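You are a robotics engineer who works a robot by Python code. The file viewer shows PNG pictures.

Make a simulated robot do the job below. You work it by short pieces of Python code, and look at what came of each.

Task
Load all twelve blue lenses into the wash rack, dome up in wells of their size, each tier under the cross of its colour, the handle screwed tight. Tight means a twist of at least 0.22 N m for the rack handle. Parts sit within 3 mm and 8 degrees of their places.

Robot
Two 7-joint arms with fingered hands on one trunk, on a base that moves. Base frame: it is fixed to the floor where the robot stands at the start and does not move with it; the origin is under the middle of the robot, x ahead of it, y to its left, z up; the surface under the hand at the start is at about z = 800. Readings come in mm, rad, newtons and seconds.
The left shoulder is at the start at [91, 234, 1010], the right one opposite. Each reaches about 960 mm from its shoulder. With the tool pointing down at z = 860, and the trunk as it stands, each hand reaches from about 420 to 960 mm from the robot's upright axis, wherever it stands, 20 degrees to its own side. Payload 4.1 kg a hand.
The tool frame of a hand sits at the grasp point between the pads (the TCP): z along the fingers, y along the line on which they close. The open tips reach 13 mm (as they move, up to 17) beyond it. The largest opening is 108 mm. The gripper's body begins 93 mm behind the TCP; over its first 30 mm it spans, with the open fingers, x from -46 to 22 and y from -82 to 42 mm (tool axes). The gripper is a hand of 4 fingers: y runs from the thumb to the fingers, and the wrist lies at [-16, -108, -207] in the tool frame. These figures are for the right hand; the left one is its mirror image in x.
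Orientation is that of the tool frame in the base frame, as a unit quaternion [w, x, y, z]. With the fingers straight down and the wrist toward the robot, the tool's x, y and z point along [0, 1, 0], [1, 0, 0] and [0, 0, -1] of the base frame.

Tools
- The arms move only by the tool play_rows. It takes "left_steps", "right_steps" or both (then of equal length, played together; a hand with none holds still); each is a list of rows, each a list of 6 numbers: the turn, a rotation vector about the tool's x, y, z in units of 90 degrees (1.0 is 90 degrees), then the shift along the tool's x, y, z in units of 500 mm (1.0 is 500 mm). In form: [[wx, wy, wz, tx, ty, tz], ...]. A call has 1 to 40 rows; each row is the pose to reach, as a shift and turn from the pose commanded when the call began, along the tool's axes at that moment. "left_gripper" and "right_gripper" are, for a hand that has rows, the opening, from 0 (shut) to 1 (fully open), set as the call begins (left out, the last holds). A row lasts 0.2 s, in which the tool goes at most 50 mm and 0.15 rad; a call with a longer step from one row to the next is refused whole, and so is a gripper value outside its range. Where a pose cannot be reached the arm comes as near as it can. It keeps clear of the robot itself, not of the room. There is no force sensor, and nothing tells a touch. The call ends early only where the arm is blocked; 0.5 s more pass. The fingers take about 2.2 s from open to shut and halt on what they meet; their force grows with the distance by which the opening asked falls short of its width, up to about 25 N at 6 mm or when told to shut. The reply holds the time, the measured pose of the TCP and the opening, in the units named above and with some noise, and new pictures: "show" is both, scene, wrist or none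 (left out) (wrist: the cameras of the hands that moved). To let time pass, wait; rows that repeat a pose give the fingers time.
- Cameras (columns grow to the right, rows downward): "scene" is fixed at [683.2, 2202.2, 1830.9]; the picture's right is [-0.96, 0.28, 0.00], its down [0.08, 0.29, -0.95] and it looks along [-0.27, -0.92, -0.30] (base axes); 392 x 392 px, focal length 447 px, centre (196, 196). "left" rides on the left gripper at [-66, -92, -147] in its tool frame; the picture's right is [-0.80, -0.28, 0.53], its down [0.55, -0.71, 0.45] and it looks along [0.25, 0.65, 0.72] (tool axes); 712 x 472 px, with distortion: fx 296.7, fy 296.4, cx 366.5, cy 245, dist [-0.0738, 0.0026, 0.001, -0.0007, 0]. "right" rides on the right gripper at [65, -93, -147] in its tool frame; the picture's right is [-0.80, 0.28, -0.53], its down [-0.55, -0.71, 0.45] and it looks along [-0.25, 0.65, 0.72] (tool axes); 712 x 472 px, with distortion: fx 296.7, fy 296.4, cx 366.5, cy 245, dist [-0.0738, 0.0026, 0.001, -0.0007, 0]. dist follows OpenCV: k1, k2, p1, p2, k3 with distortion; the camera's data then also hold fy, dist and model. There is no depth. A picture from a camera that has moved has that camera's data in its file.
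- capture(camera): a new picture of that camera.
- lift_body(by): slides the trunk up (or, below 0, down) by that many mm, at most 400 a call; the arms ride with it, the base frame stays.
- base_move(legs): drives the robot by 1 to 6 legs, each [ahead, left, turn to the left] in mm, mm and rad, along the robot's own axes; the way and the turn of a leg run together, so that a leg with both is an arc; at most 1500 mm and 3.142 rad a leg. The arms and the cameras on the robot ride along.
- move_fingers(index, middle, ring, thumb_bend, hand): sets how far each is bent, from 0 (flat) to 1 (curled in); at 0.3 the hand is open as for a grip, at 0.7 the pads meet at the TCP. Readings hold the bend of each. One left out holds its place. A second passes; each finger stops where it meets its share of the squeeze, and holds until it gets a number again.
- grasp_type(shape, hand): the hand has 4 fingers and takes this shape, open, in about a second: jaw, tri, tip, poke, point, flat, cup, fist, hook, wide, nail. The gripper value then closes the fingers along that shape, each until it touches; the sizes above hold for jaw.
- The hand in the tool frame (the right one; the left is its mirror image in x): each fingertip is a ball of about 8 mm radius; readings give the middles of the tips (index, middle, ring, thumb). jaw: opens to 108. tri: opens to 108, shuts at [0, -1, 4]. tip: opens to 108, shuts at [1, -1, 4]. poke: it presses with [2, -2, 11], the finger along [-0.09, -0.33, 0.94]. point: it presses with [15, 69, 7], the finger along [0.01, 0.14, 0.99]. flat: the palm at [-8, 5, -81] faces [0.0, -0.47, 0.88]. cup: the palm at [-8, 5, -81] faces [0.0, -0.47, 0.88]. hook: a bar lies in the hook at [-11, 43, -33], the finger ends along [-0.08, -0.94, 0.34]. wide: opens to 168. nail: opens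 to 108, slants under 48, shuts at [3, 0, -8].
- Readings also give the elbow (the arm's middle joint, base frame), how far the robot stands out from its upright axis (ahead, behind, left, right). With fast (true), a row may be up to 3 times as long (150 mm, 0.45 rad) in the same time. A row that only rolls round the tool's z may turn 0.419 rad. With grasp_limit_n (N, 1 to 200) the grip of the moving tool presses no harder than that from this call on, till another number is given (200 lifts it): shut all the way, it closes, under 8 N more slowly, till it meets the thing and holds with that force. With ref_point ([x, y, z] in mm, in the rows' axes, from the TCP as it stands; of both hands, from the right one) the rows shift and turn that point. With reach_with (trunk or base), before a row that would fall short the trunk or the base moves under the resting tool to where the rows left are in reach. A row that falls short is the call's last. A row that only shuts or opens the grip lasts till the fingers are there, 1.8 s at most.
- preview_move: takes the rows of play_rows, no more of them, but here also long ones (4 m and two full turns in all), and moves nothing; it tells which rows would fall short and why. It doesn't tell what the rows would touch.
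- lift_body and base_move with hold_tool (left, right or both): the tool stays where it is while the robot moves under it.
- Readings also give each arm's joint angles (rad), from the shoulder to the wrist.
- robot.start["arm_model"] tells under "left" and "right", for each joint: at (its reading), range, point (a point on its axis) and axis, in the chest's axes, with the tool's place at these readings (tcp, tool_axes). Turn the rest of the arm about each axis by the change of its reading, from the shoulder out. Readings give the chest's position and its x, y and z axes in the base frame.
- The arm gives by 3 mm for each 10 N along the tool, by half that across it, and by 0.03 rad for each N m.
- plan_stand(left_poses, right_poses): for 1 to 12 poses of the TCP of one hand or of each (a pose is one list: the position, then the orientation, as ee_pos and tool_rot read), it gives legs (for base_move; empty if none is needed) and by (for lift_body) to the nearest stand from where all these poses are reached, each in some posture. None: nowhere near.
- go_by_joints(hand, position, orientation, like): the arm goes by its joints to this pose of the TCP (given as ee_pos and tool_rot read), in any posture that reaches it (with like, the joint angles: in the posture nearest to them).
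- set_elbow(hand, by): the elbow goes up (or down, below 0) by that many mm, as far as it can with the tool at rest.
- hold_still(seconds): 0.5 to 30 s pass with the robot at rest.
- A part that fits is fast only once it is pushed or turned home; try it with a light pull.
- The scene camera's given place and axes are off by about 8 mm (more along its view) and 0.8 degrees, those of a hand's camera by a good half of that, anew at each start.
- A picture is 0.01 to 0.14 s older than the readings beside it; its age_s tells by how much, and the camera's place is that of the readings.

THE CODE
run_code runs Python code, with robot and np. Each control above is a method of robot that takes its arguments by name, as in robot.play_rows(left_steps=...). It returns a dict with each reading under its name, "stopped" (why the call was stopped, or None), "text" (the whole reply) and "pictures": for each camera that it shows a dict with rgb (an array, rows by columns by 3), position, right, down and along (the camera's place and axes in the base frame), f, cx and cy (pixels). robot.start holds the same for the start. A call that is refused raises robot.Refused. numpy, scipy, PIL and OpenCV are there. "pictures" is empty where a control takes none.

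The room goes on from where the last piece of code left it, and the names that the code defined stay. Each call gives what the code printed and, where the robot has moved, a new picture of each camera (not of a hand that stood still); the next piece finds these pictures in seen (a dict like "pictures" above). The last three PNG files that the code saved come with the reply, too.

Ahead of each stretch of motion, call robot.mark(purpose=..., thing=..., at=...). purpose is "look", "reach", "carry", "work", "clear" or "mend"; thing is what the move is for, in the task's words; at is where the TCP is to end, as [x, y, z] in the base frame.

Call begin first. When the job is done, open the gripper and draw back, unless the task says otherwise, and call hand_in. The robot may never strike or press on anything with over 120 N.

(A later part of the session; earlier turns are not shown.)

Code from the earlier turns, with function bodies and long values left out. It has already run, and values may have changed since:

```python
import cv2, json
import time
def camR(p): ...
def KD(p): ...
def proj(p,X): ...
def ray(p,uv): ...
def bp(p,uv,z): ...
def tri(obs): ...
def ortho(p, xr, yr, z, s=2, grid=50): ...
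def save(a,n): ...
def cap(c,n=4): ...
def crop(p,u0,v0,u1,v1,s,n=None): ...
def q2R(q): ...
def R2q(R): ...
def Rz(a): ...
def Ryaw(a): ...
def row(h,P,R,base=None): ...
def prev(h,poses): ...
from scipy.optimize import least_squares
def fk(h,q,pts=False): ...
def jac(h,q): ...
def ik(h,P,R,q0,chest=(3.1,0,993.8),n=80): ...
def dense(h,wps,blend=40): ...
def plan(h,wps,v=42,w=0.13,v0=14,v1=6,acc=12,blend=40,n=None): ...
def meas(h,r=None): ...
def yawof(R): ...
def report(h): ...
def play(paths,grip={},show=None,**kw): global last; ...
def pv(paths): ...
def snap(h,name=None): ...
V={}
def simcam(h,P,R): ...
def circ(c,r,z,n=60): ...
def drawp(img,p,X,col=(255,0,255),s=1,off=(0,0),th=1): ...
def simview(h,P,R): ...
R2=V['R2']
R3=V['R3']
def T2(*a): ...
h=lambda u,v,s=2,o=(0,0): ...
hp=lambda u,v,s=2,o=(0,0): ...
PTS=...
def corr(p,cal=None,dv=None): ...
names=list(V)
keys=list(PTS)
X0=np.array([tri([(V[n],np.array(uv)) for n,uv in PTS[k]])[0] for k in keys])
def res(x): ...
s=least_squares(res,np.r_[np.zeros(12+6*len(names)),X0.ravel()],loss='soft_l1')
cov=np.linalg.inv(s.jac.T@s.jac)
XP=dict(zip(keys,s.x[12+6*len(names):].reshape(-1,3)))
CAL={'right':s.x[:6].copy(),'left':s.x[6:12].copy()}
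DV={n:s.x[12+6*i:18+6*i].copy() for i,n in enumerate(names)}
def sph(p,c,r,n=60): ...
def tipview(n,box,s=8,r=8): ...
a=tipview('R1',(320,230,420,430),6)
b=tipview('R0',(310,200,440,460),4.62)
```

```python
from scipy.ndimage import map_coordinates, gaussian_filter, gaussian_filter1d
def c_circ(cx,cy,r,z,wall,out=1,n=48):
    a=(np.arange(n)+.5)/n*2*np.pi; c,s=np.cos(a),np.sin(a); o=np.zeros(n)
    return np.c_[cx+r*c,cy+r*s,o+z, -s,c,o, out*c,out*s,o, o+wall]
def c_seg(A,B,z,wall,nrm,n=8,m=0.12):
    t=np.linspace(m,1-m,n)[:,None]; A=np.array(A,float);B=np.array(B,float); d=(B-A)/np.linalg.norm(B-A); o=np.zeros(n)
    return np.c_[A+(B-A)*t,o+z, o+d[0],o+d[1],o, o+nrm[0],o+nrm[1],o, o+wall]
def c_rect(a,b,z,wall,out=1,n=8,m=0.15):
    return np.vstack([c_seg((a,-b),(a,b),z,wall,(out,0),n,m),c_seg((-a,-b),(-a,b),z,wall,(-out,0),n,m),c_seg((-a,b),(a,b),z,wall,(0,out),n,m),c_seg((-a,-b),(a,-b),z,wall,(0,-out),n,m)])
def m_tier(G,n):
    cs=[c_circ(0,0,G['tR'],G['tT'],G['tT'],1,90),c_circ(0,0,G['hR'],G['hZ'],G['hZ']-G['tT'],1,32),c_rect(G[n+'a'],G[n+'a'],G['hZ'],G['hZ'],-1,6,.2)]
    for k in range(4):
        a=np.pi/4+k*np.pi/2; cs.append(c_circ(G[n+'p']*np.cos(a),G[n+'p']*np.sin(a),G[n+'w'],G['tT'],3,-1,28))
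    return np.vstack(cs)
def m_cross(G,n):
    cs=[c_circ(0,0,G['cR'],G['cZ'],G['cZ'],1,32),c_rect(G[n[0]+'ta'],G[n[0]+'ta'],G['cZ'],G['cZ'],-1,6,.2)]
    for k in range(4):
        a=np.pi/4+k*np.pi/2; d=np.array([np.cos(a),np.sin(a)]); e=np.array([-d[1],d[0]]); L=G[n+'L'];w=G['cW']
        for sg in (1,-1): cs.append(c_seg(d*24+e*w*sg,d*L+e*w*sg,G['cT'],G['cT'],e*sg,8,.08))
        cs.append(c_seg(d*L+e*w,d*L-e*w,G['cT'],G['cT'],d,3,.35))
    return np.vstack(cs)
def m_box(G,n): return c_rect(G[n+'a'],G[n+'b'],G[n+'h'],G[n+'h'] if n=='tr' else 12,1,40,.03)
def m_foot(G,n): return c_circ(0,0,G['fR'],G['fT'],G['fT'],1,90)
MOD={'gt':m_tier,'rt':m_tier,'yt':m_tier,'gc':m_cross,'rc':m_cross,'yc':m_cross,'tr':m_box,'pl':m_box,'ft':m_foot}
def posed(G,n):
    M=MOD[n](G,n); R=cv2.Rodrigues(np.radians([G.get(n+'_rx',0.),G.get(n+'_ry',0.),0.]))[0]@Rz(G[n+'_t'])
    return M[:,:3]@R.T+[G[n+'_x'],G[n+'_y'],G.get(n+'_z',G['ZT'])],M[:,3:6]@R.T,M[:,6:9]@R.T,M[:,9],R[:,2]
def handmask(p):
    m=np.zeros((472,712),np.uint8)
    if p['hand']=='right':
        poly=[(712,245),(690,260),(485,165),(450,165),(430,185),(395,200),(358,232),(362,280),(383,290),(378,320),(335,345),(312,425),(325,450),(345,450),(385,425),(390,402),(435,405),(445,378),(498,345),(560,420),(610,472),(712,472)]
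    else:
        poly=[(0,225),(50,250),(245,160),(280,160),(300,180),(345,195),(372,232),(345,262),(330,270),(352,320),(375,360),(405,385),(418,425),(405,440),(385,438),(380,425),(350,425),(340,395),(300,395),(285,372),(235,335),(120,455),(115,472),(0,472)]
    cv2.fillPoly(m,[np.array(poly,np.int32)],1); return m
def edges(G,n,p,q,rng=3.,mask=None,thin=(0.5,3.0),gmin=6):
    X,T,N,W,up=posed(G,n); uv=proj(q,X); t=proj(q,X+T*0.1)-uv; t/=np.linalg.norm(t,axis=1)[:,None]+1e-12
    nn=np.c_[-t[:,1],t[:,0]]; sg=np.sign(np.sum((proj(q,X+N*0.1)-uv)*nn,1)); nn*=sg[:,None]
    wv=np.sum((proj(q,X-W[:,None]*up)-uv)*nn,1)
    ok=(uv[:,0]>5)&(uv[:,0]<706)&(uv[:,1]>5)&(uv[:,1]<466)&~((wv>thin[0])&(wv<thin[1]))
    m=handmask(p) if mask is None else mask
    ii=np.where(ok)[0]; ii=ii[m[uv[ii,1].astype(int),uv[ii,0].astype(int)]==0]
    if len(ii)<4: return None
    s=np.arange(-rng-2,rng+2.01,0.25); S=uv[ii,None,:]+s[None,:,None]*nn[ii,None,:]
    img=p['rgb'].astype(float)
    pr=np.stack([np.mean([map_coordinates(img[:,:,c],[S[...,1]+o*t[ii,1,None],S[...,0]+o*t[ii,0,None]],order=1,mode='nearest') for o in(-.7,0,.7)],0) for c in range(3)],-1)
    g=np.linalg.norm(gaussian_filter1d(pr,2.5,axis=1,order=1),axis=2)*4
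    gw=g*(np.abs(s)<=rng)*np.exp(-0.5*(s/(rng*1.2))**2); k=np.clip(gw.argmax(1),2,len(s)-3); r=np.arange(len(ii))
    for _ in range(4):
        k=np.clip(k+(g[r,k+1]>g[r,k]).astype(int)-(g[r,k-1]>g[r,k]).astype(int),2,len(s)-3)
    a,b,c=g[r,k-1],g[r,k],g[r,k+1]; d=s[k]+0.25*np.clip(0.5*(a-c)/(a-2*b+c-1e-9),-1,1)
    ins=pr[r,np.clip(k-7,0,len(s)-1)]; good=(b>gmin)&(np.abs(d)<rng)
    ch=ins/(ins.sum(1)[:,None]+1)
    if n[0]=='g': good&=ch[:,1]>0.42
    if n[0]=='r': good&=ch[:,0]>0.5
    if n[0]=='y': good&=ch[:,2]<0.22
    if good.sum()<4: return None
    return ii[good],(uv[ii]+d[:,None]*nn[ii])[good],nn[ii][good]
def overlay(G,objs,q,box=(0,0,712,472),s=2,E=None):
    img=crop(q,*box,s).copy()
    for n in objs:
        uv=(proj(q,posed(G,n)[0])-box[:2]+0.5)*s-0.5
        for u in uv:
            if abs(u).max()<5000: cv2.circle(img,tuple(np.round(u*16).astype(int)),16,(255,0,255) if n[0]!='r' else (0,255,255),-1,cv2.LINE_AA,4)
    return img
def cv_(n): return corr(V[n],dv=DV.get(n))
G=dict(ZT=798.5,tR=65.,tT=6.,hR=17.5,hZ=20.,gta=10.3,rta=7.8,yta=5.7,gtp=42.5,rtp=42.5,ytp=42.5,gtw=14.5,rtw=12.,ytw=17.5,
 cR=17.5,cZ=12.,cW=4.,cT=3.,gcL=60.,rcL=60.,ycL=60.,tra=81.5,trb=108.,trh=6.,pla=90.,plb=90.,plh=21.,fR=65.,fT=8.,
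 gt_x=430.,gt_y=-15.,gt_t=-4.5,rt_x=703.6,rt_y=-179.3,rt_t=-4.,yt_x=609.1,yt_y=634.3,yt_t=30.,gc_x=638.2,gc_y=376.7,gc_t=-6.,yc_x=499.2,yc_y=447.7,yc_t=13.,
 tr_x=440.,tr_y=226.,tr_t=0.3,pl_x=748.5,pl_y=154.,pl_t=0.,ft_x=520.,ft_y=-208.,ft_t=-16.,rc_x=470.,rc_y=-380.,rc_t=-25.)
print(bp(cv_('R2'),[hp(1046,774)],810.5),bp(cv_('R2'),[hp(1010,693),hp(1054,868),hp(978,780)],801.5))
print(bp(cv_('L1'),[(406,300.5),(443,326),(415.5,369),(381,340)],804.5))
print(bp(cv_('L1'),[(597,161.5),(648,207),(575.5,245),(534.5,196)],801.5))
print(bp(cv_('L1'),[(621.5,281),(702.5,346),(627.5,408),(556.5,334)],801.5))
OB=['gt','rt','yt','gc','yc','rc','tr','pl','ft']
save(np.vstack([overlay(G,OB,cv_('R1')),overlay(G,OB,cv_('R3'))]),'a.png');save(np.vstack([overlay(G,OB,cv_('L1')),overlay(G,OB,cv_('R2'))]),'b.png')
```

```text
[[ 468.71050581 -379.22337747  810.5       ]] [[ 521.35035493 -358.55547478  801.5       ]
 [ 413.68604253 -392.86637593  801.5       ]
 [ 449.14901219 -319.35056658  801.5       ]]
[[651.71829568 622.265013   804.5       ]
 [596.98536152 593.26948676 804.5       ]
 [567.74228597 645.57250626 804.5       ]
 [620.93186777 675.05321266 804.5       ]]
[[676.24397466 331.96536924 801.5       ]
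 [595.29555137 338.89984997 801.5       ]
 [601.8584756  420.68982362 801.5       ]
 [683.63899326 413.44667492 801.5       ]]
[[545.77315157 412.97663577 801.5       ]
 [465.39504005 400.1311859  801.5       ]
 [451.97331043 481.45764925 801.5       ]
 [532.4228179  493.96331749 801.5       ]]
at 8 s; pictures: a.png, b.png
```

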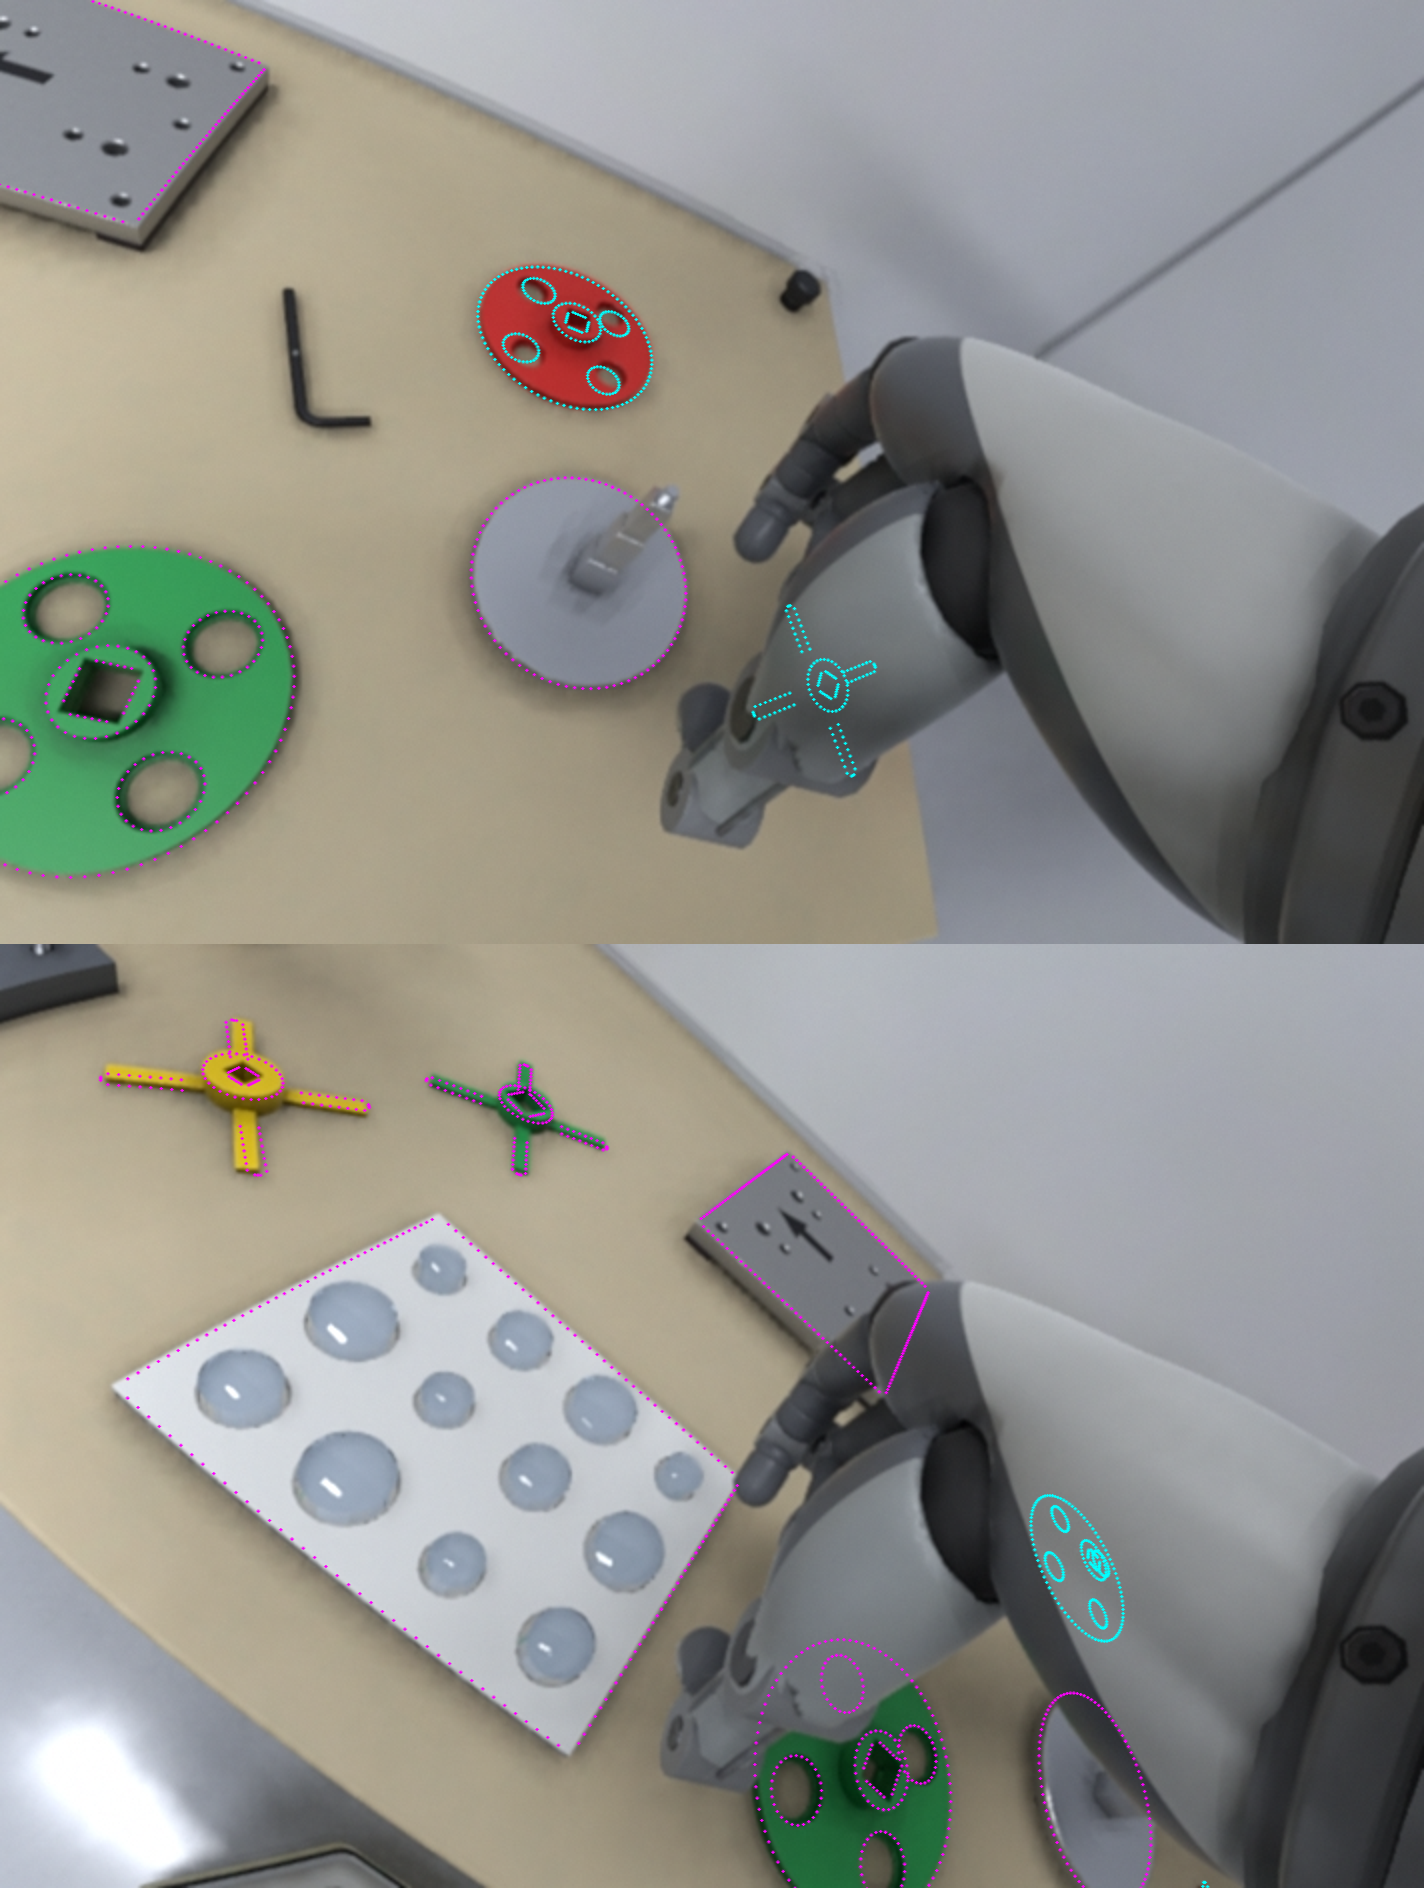

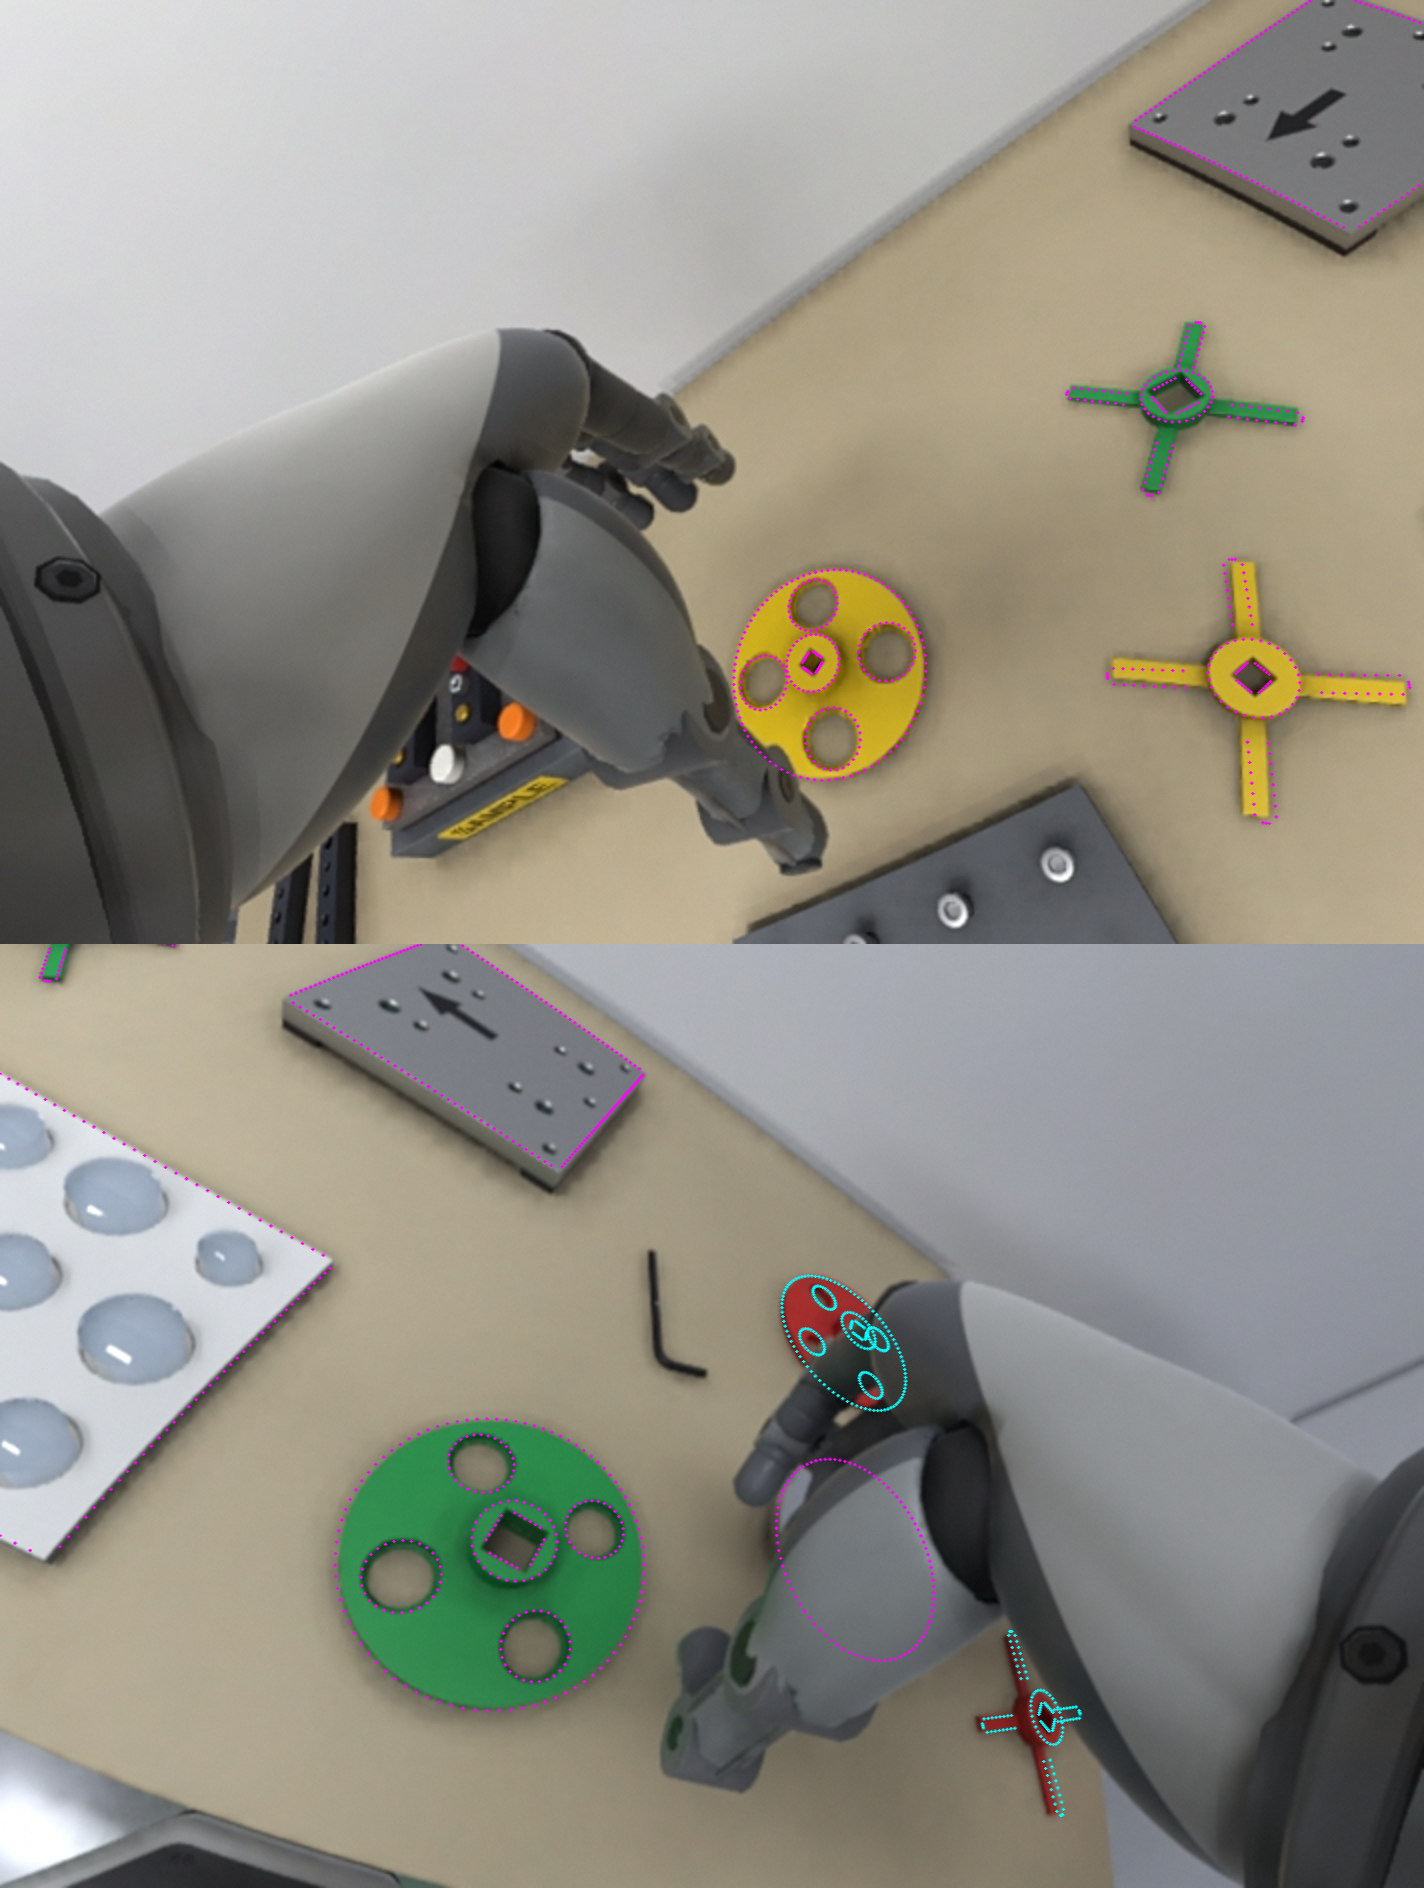

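```python
G.update(yc_t=9.2,gc_t=-5.,yt_t=28.5,rc_x=467.,rc_y=-376.,rc_t=-27.,gcL=58.,ycL=58.,rcL=58.,tra=82.5,trb=108.5,tr_x=439.5,tr_y=226.5,tr_t=0.,tR=64.5)
def BA(pairs,free,rngs=(4,2.5,1.5),cal=True,sig=0.5,pts=None,verbose=True,prior={},extra=None):
    vn=sorted({v for v,o in pairs}); 
    for v in vn: DV.setdefault(v,np.zeros(6))
    for rng in rngs:
        E=[(v,o,edges(G,o,V[v],cv_(v),rng)) for v,o in pairs]; E=[e for e in E if e[2] is not None]
        x0=np.r_[CAL['right'],CAL['left'],np.concatenate([DV[v] for v in vn]),[G.get(k,0.) for k in free]]
        nv=12+6*len(vn)
        def f(x):
            g=dict(G); g.update(zip(free,x[nv:])); c={'right':x[:6],'left':x[6:12]} if cal else CAL
            cs={v:corr(V[v],c[V[v]['hand']],x[12+6*i:18+6*i]) for i,v in enumerate(vn)}
            Xs={o:posed(g,o)[0] for o in {e[1] for e in E}}
            r=np.concatenate([np.sum((proj(cs[v],Xs[o][ii])-uv)*nn,1) for v,o,(ii,uv,nn) in E])/sig
            r=np.sign(r)*np.sqrt(np.log1p((r*1.5)**2))/1.5
            ex=[] if extra is None else extra(g,c,cs)
            return np.r_[r,x[:12]/np.tile([3,3,3,6,6,6],2),(x[12:nv].reshape(-1,6)/[.3,.3,.3,.8,.8,.8]).ravel(),(x[nv:]-x0[nv:])/10,[(g[k]-m)/s for k,(m,s) in prior.items()],ex]
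        s=least_squares(f,x0,max_nfev=15,x_scale='jac')
        if cal: CAL['right']=s.x[:6].copy();CAL['left']=s.x[6:12].copy()
        for i,v in enumerate(vn): DV[v]=s.x[12+6*i:18+6*i].copy()
        G.update(zip(free,map(float,s.x[nv:])))
    sd=np.sqrt(np.diag(np.linalg.inv(s.jac.T@s.jac)))
    if verbose:
        if cal: print('cal',np.round(s.x[:12],1),'sd',np.round(sd[:12],1))
        for v in vn: print(v,np.round(DV[v],1),[(o,len(e[0]),round(float(np.median(np.abs(np.sum((proj(cv_(v),posed(G,o)[0][e[0]])-e[1])*e[2],1)))),2)) for vv,o,e in E if vv==v])
        print(', '.join('%s %.2f(%.2f)'%(k,G[k],d) for k,d in zip(free,sd[nv:])))
pairs=[('R0',o) for o in('gt','rt','pl','ft')]+[('R1',o) for o in('gt','rt','pl','ft')]+[('R2',o) for o in('gt','pl','tr','rc','gc')]+[('R3',o) for o in('gt','pl','tr','yc','gc')]+[('L0',o) for o in('yt','gc','pl','tr','rt')]+[('L1',o) for o in('yt','gc','yc','pl')]
free=[k for k in G if k not in('ft_t','tT','rcL')]
t0=time.time();BA(pairs,free);print(time.time()-t0)
```

```text
cal [ 2.5 -3.4  4.   0.  -2.4 -6.  -2.3  0.1  1.6  6.8 -4.4 -0.7] sd [1.3 1.2 1.6 0.8 0.8 0.8 1.4 1.3 1.7 1.1 1.2 1.1]
L0 [ 0.1 -0.   0.4  0.   0.2 -0.5] [('yt', 126, 0.1), ('gc', 45, 0.12), ('pl', 160, 0.1), ('tr', 73, 0.05), ('rt', 91, 0.07)]
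L1 [-0.   0.1 -0.4 -0.1 -0.1  0.5] [('yt', 153, 0.12), ('gc', 109, 0.16), ('yc', 98, 0.11), ('pl', 85, 0.08)]
R0 [-0.1  0.2  0.1 -0.7  0.4  0.2] [('gt', 38, 0.23), ('rt', 166, 0.13), ('pl', 140, 0.07), ('ft', 79, 0.12)]
R1 [-0.  -0.2 -0.2  0.6 -0.5 -0.7] [('gt', 146, 0.16), ('rt', 165, 0.12), ('pl', 74, 0.05), ('ft', 67, 0.19)]
R2 [ 0.1 -0.   0.7  0.4 -0.3  0.6] [('gt', 167, 0.13), ('pl', 99, 0.07), ('tr', 70, 0.05), ('rc', 88, 0.11), ('gc', 5, 0.42)]
R3 [ 0.  -0.  -0.6 -0.4 -0.1 -0.3] [('gt', 104, 0.16), ('pl', 101, 0.07), ('tr', 114, 0.04), ('yc', 107, 0.09), ('gc', 99, 0.15)]
ZT 799.20(2.10), tR 63.81(0.08), hR 17.34(0.05), hZ 19.14(0.11), gta 10.32(0.05), rta 8.16(0.11), yta 6.27(0.07), gtp 43.27(0.09), rtp 42.42(0.12), ytp 42.58(0.14), gtw 14.13(0.07), rtw 11.53(0.08), ytw 17.46(0.10), cR 17.32(0.06), cZ 11.95(0.26), cW 4.77(0.05), cT 2.70(0.28), gcL 57.74(0.17), ycL 57.68(0.13), tra 84.06(7.08), trb 107.43(0.13), trh 6.30(0.20), pla 90.48(0.13), plb 91.50(0.10), plh 18.21(0.21), fR 63.24(0.13), fT 11.23(0.59), gt_x 429.26(0.85), gt_y -14.66(0.83), gt_t -4.33(0.13), rt_x 703.59(1.03), rt_y -178.92(0.99), rt_t 5.49(0.15), yt_x 606.81(1.14), yt_y 633.75(1.14), yt_t 28.24(0.16), gc_x 637.05(1.02), gc_y 376.82(1.03), gc_t -5.09(0.13), yc_x 497.62(0.98), yc_y 447.04(0.99), yc_t 9.16(0.09), tr_x 435.60(7.08), tr_y 226.57(0.88), tr_t 0.38(0.07), pl_x 746.71(1.04), pl_y 154.32(1.03), pl_t 0.12(0.07), ft_x 517.92(0.91), ft_y -206.72(0.91), rc_x 467.52(0.97), rc_y -376.21(1.11), rc_t -26.94(0.25)
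45.72718071937561
at 8 s; pictures: none, as the robot has not moved
```

```python
G['tra']=82.5;G['tr_x']=437.2
BA([('R2','tr'),('R3','tr'),('L0','tr')],['tra','tr_x','trb','tr_y','trh'],rngs=(4,2),cal=False)
ZS=G['ZT']+G['trh']; print(ZS)
LS={} # name: x,y,size
lay=[['s','m','l','s'],['l','s','m','l'],['m','l','s','m']]
for i in range(3):
    for j in range(4):
        LS[(i,j)]=[G['tr_x']+52.3*(1-i),G['tr_y']+52.3*(1.5-j),lay[i][j]]
LG={'s':[10.8,7.,2.],'m':[13.5,7.,2.5],'l':[16.7,7.,3.]}  # r, rim top above tray, sag
def lenspts(x,y,z,r,h,sag,low=0.):
    a=np.linspace(0,2*np.pi,72,endpoint=False); c,s=np.cos(a),np.sin(a)
    rings=[(1,h)]+[(f,h+sag*(1-f*f)) for f in(.9,.8,.65,.5,.3)]+[(1,low+(h-low)*f) for f in (0.,)]
    return np.vstack([np.c_[x+r*f*c,y+r*f*s,np.full(72,z+zz)] for f,zz in rings])
def blue(p):
    a=p['rgb'].astype(float); return a[:,:,2]-a[:,:,0]
def lensedges(p,q,X,rng=3,mask=None,feat=None,keeplow=False,gmin=2.):
    uv=proj(q,X)
    if (np.abs(uv)>3000).any(): return None
    hi=cv2.convexHull(uv.astype(np.float32),returnPoints=False).ravel(); H=uv[hi]
    cen=H.mean(0); out=[]
    n=len(hi); sm=[]
    for k in range(n):
        A,B=H[k],H[(k+1)%n]; L=np.linalg.norm(B-A)
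        if L<1e-3: continue
        nn=np.array([B[1]-A[1],A[0]-B[0]])/L; nn*=np.sign(nn@(A-cen))
        for t in (np.arange(max(1,int(L/1.2)))+.5)/max(1,int(L/1.2)):
            i0,i1=hi[k],hi[(k+1)%n]; lowness=(i0>=432)*(1-t)+(i1>=432)*t
            if lowness>0.45 and not keeplow: continue
            sm.append((i0,i1,t,*(A+(B-A)*t),*nn))
    sm=np.array(sm); m=handmask(p) if mask is None else mask
    ok=(sm[:,3]>4)&(sm[:,3]<707)&(sm[:,4]>4)&(sm[:,4]<467); sm=sm[ok]
    if len(sm)==0: return None
    sm=sm[m[sm[:,4].astype(int),sm[:,3].astype(int)]==0]
    if len(sm)<5: return None
    s=np.arange(-rng-2,rng+2.01,.25); S=sm[:,None,3:5]+s[None,:,None]*sm[:,None,5:7]
    F=gaussian_filter(blue(p) if feat is None else feat,0.6); pr=map_coordinates(F,[S[...,1],S[...,0]],order=1,mode='nearest')
    g=-gaussian_filter1d(pr,2.5,axis=1,order=1)*4; k=np.clip((g*(np.abs(s)<=rng)).argmax(1),1,len(s)-2); r=np.arange(len(sm))
    a,b,c=g[r,k-1],g[r,k],g[r,k+1]; d=s[k]+.25*np.clip(.5*(a-c)/(a-2*b+c-1e-9),-1,1); good=(b>gmin)&(np.abs(d)<rng-.1)
    if good.sum()<5: return None
    sm=sm[good]; return sm[:,0].astype(int),sm[:,1].astype(int),sm[:,2:3],sm[:,3:5]+d[good,None]*sm[:,5:7],sm[:,5:7]
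def lres(q,X,e):
    i0,i1,t,uv,nn=e; return np.sum((proj(q,X[i0]*(1-t)+X[i1]*t)-uv)*nn,1)
lk=list(LS); vs=['L0','R2','R3']; CS={v:cv_(v) for v in vs}
for rng in (4,3,2,2):
    E=[(v,k,lensedges(V[v],CS[v],lenspts(*LS[k][:2],ZS,*LG[LS[k][2]]),rng)) for v in vs for k in lk]; E=[e for e in E if e[2] is not None]
    def f(x):
        lg=dict(zip('sml',x[24:].reshape(3,3))); Xs={k:lenspts(x[2*i],x[2*i+1],ZS,*lg[LS[k][2]]) for i,k in enumerate(lk)}
        return np.concatenate([lres(CS[v],Xs[k],e) for v,k,e in E])
    s=least_squares(f,np.r_[np.ravel([LS[k][:2] for k in lk]),LG['s'],LG['m'],LG['l']],loss='cauchy',f_scale=.4)
    for i,k in enumerate(lk): LS[k][:2]=s.x[2*i:2*i+2]
    LG=dict(zip('sml',s.x[24:].reshape(3,3).tolist()))
print(LG,np.median(np.abs(s.fun)))
for k in lk: print(k,np.round(LS[k][:2],1),LS[k][2])
def lensov(v,box,s):
    img=crop(V[v],*box,s).copy()
    for k in lk:
        X=lenspts(*LS[k][:2],ZS,*LG[LS[k][2]]); drawp(img,cv_(v),X[:72],(255,0,0),s,box[:2]); drawp(img,cv_(v),X[432:],(255,255,0),s,box[:2])
    return img
save(lensov('R3',(80,135,370,385),5),'a.png');save(lensov('R2',(0,70,180,290),5),'b.png');save(lensov('L0',(430,340,712,472),5),'c.png')
```

```text
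L0 [-0.  -0.1  0.2 -0.1  0.1  0.2] [('tr', 74, 0.04)]
R2 [ 0.2  0.1  0.2  0.4 -0.3  0. ] [('tr', 68, 0.05)]
R3 [-0.2 -0.1 -0.3 -0.4  0.3 -0.2] [('tr', 113, 0.04)]
tra 82.30(7.07), tr_x 437.28(7.07), trb 107.52(0.19), tr_y 226.58(0.27), trh 6.25(0.49)
805.455417585779
{'s': [9.612380387115127, -3.705532300446137, 100.34731374206945], 'm': [13.706822706018045, 9.48360993524562, 5.495139039587271], 'l': [16.843764934502648, 9.359807143790405, -381289.02005055075]} 0.21763301003466595
(0, 0) [489.9 305.1] s
(0, 1) [490.  252.9] m
(0, 2) [490.3 200.8] l
(0, 3) [490.7 148.9] s
(1, 0) [437.7 304.7] l
(1, 1) [441.8 254.2] s
(1, 2) [438.3 200.5] m
(1, 3) [438.7 148.5] l
(2, 0) [385.5 304.4] m
(2, 1) [385.8 252.2] l
(2, 2) [387.3 199.8] s
(2, 3) [386.5 148.2] m
at 8 s; pictures: a.png, b.png, c.png
```

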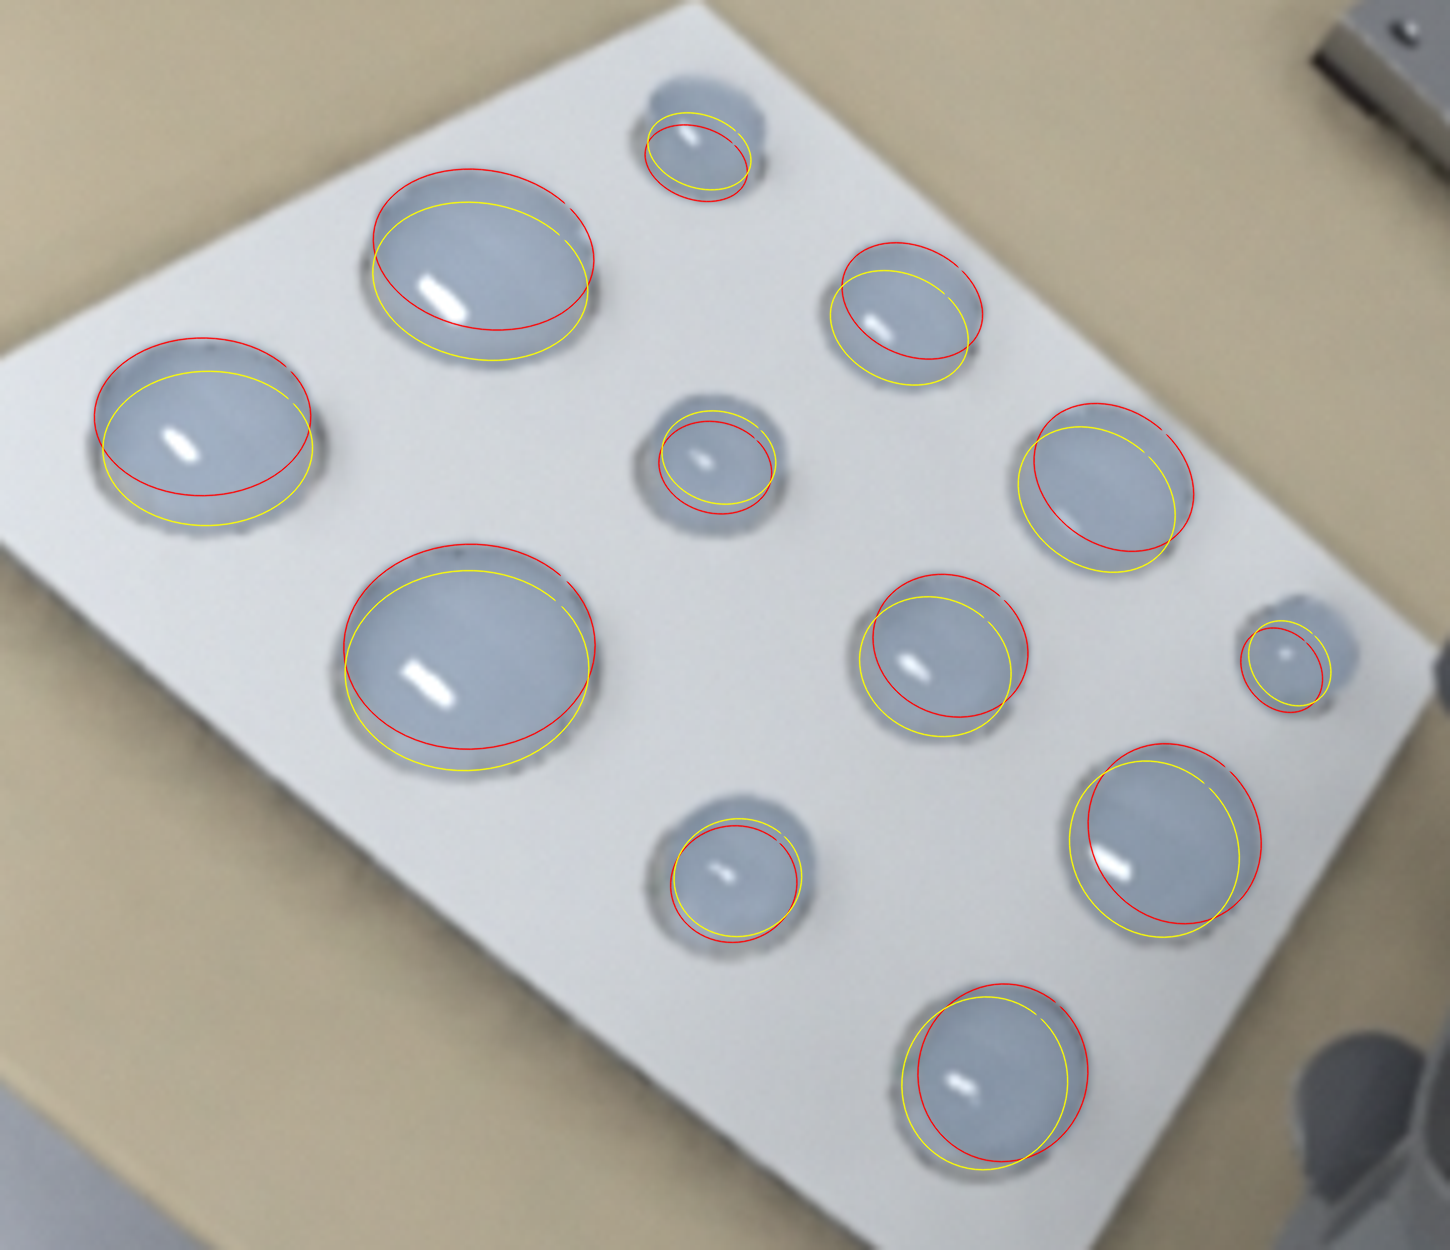

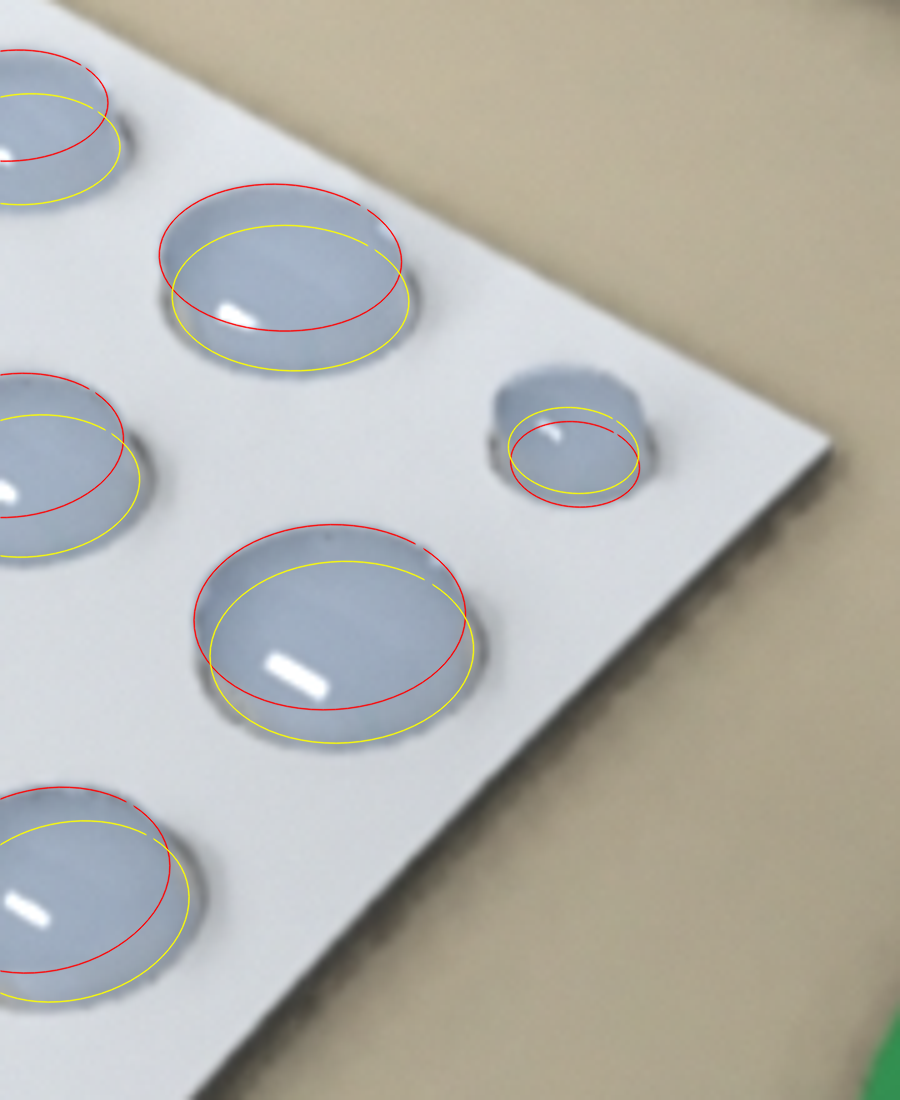

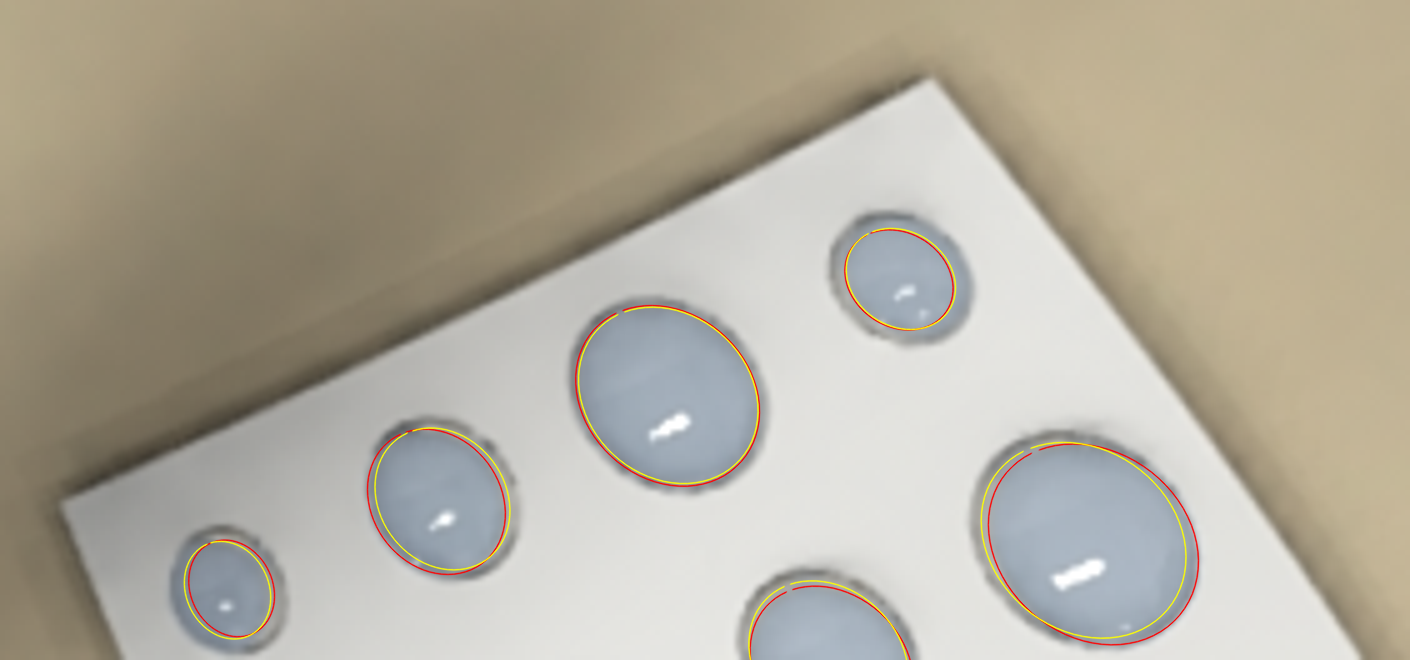

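```python
for (i,j) in LS: LS[(i,j)][:2]=[438.2+52*(1-i)+0.35*(j-1.5),226.6+52*(1.5-j)+0.35*(1-i)]
LG={'s':[11.,9.4,3.],'m':[13.7,9.4,3.],'l':[16.85,9.4,3.]}
for rng in (2.5,2,2):
    E=[(v,k,lensedges(V[v],CS[v],lenspts(*LS[k][:2],ZS,*LG[LS[k][2]]),rng)) for v in vs for k in lk]; E=[e for e in E if e[2] is not None]
    def f(x):
        lg=dict(zip('sml',x[24:].reshape(3,3))); Xs={k:lenspts(x[2*i],x[2*i+1],ZS,*lg[LS[k][2]]) for i,k in enumerate(lk)}
        return np.r_[np.concatenate([lres(CS[v],Xs[k],e) for v,k,e in E]),(x[26::3]-3)*.3]
    s=least_squares(f,np.r_[np.ravel([LS[k][:2] for k in lk]),LG['s'],LG['m'],LG['l']],loss='cauchy',f_scale=.4)
    for i,k in enumerate(lk): LS[k][:2]=s.x[2*i:2*i+2]
    LG=dict(zip('sml',s.x[24:].reshape(3,3).tolist()))
print(LG,np.median(np.abs(s.fun)))
for k in lk: print(k,np.round(LS[k][:2],1),LS[k][2])
save(lensov('R2',(0,70,180,290),5),'b.png')
save(np.hstack([tipview('R1',(320,230,420,430),6)[:1200],tipview('R0',(310,200,440,460),4.62)[:1200],tipview('L0',(290,200,430,460),4.62)[:1200]]),'a.png')
def wells(n): return [np.array([G[n+'_x'],G[n+'_y']])+G[n+'p']*np.array([np.cos(a),np.sin(a)]) for a in np.radians(G[n+'_t']+45+90*np.arange(4))]
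print(np.round(wells('gt'),1))
save(overlay(G,['gt'],cv_('R2'),(160,230,330,390),7),'c.png')
```

```text
{'s': [10.687708082626376, 9.537479954728596, 3.0], 'm': [13.711514026140033, 9.434315248209723, 3.0], 'l': [16.815793134012004, 9.410085628690904, 3.0]} 0.16143145099089917
(0, 0) [489.5 305. ] s
(0, 1) [490.  252.9] m
(0, 2) [490.3 200.8] l
(0, 3) [490.5 148.8] s
(1, 0) [437.6 304.7] l
(1, 1) [437.8 252.5] s
(1, 2) [438.3 200.5] m
(1, 3) [438.7 148.5] l
(2, 0) [385.5 304.4] m
(2, 1) [385.8 252.2] l
(2, 2) [386.2 200.2] s
(2, 3) [386.6 148.2] m
[[462.1  13.5]
 [401.1  18.2]
 [396.4 -42.9]
 [457.5 -47.5]]
at 8 s; pictures: b.png, a.png, c.png
```

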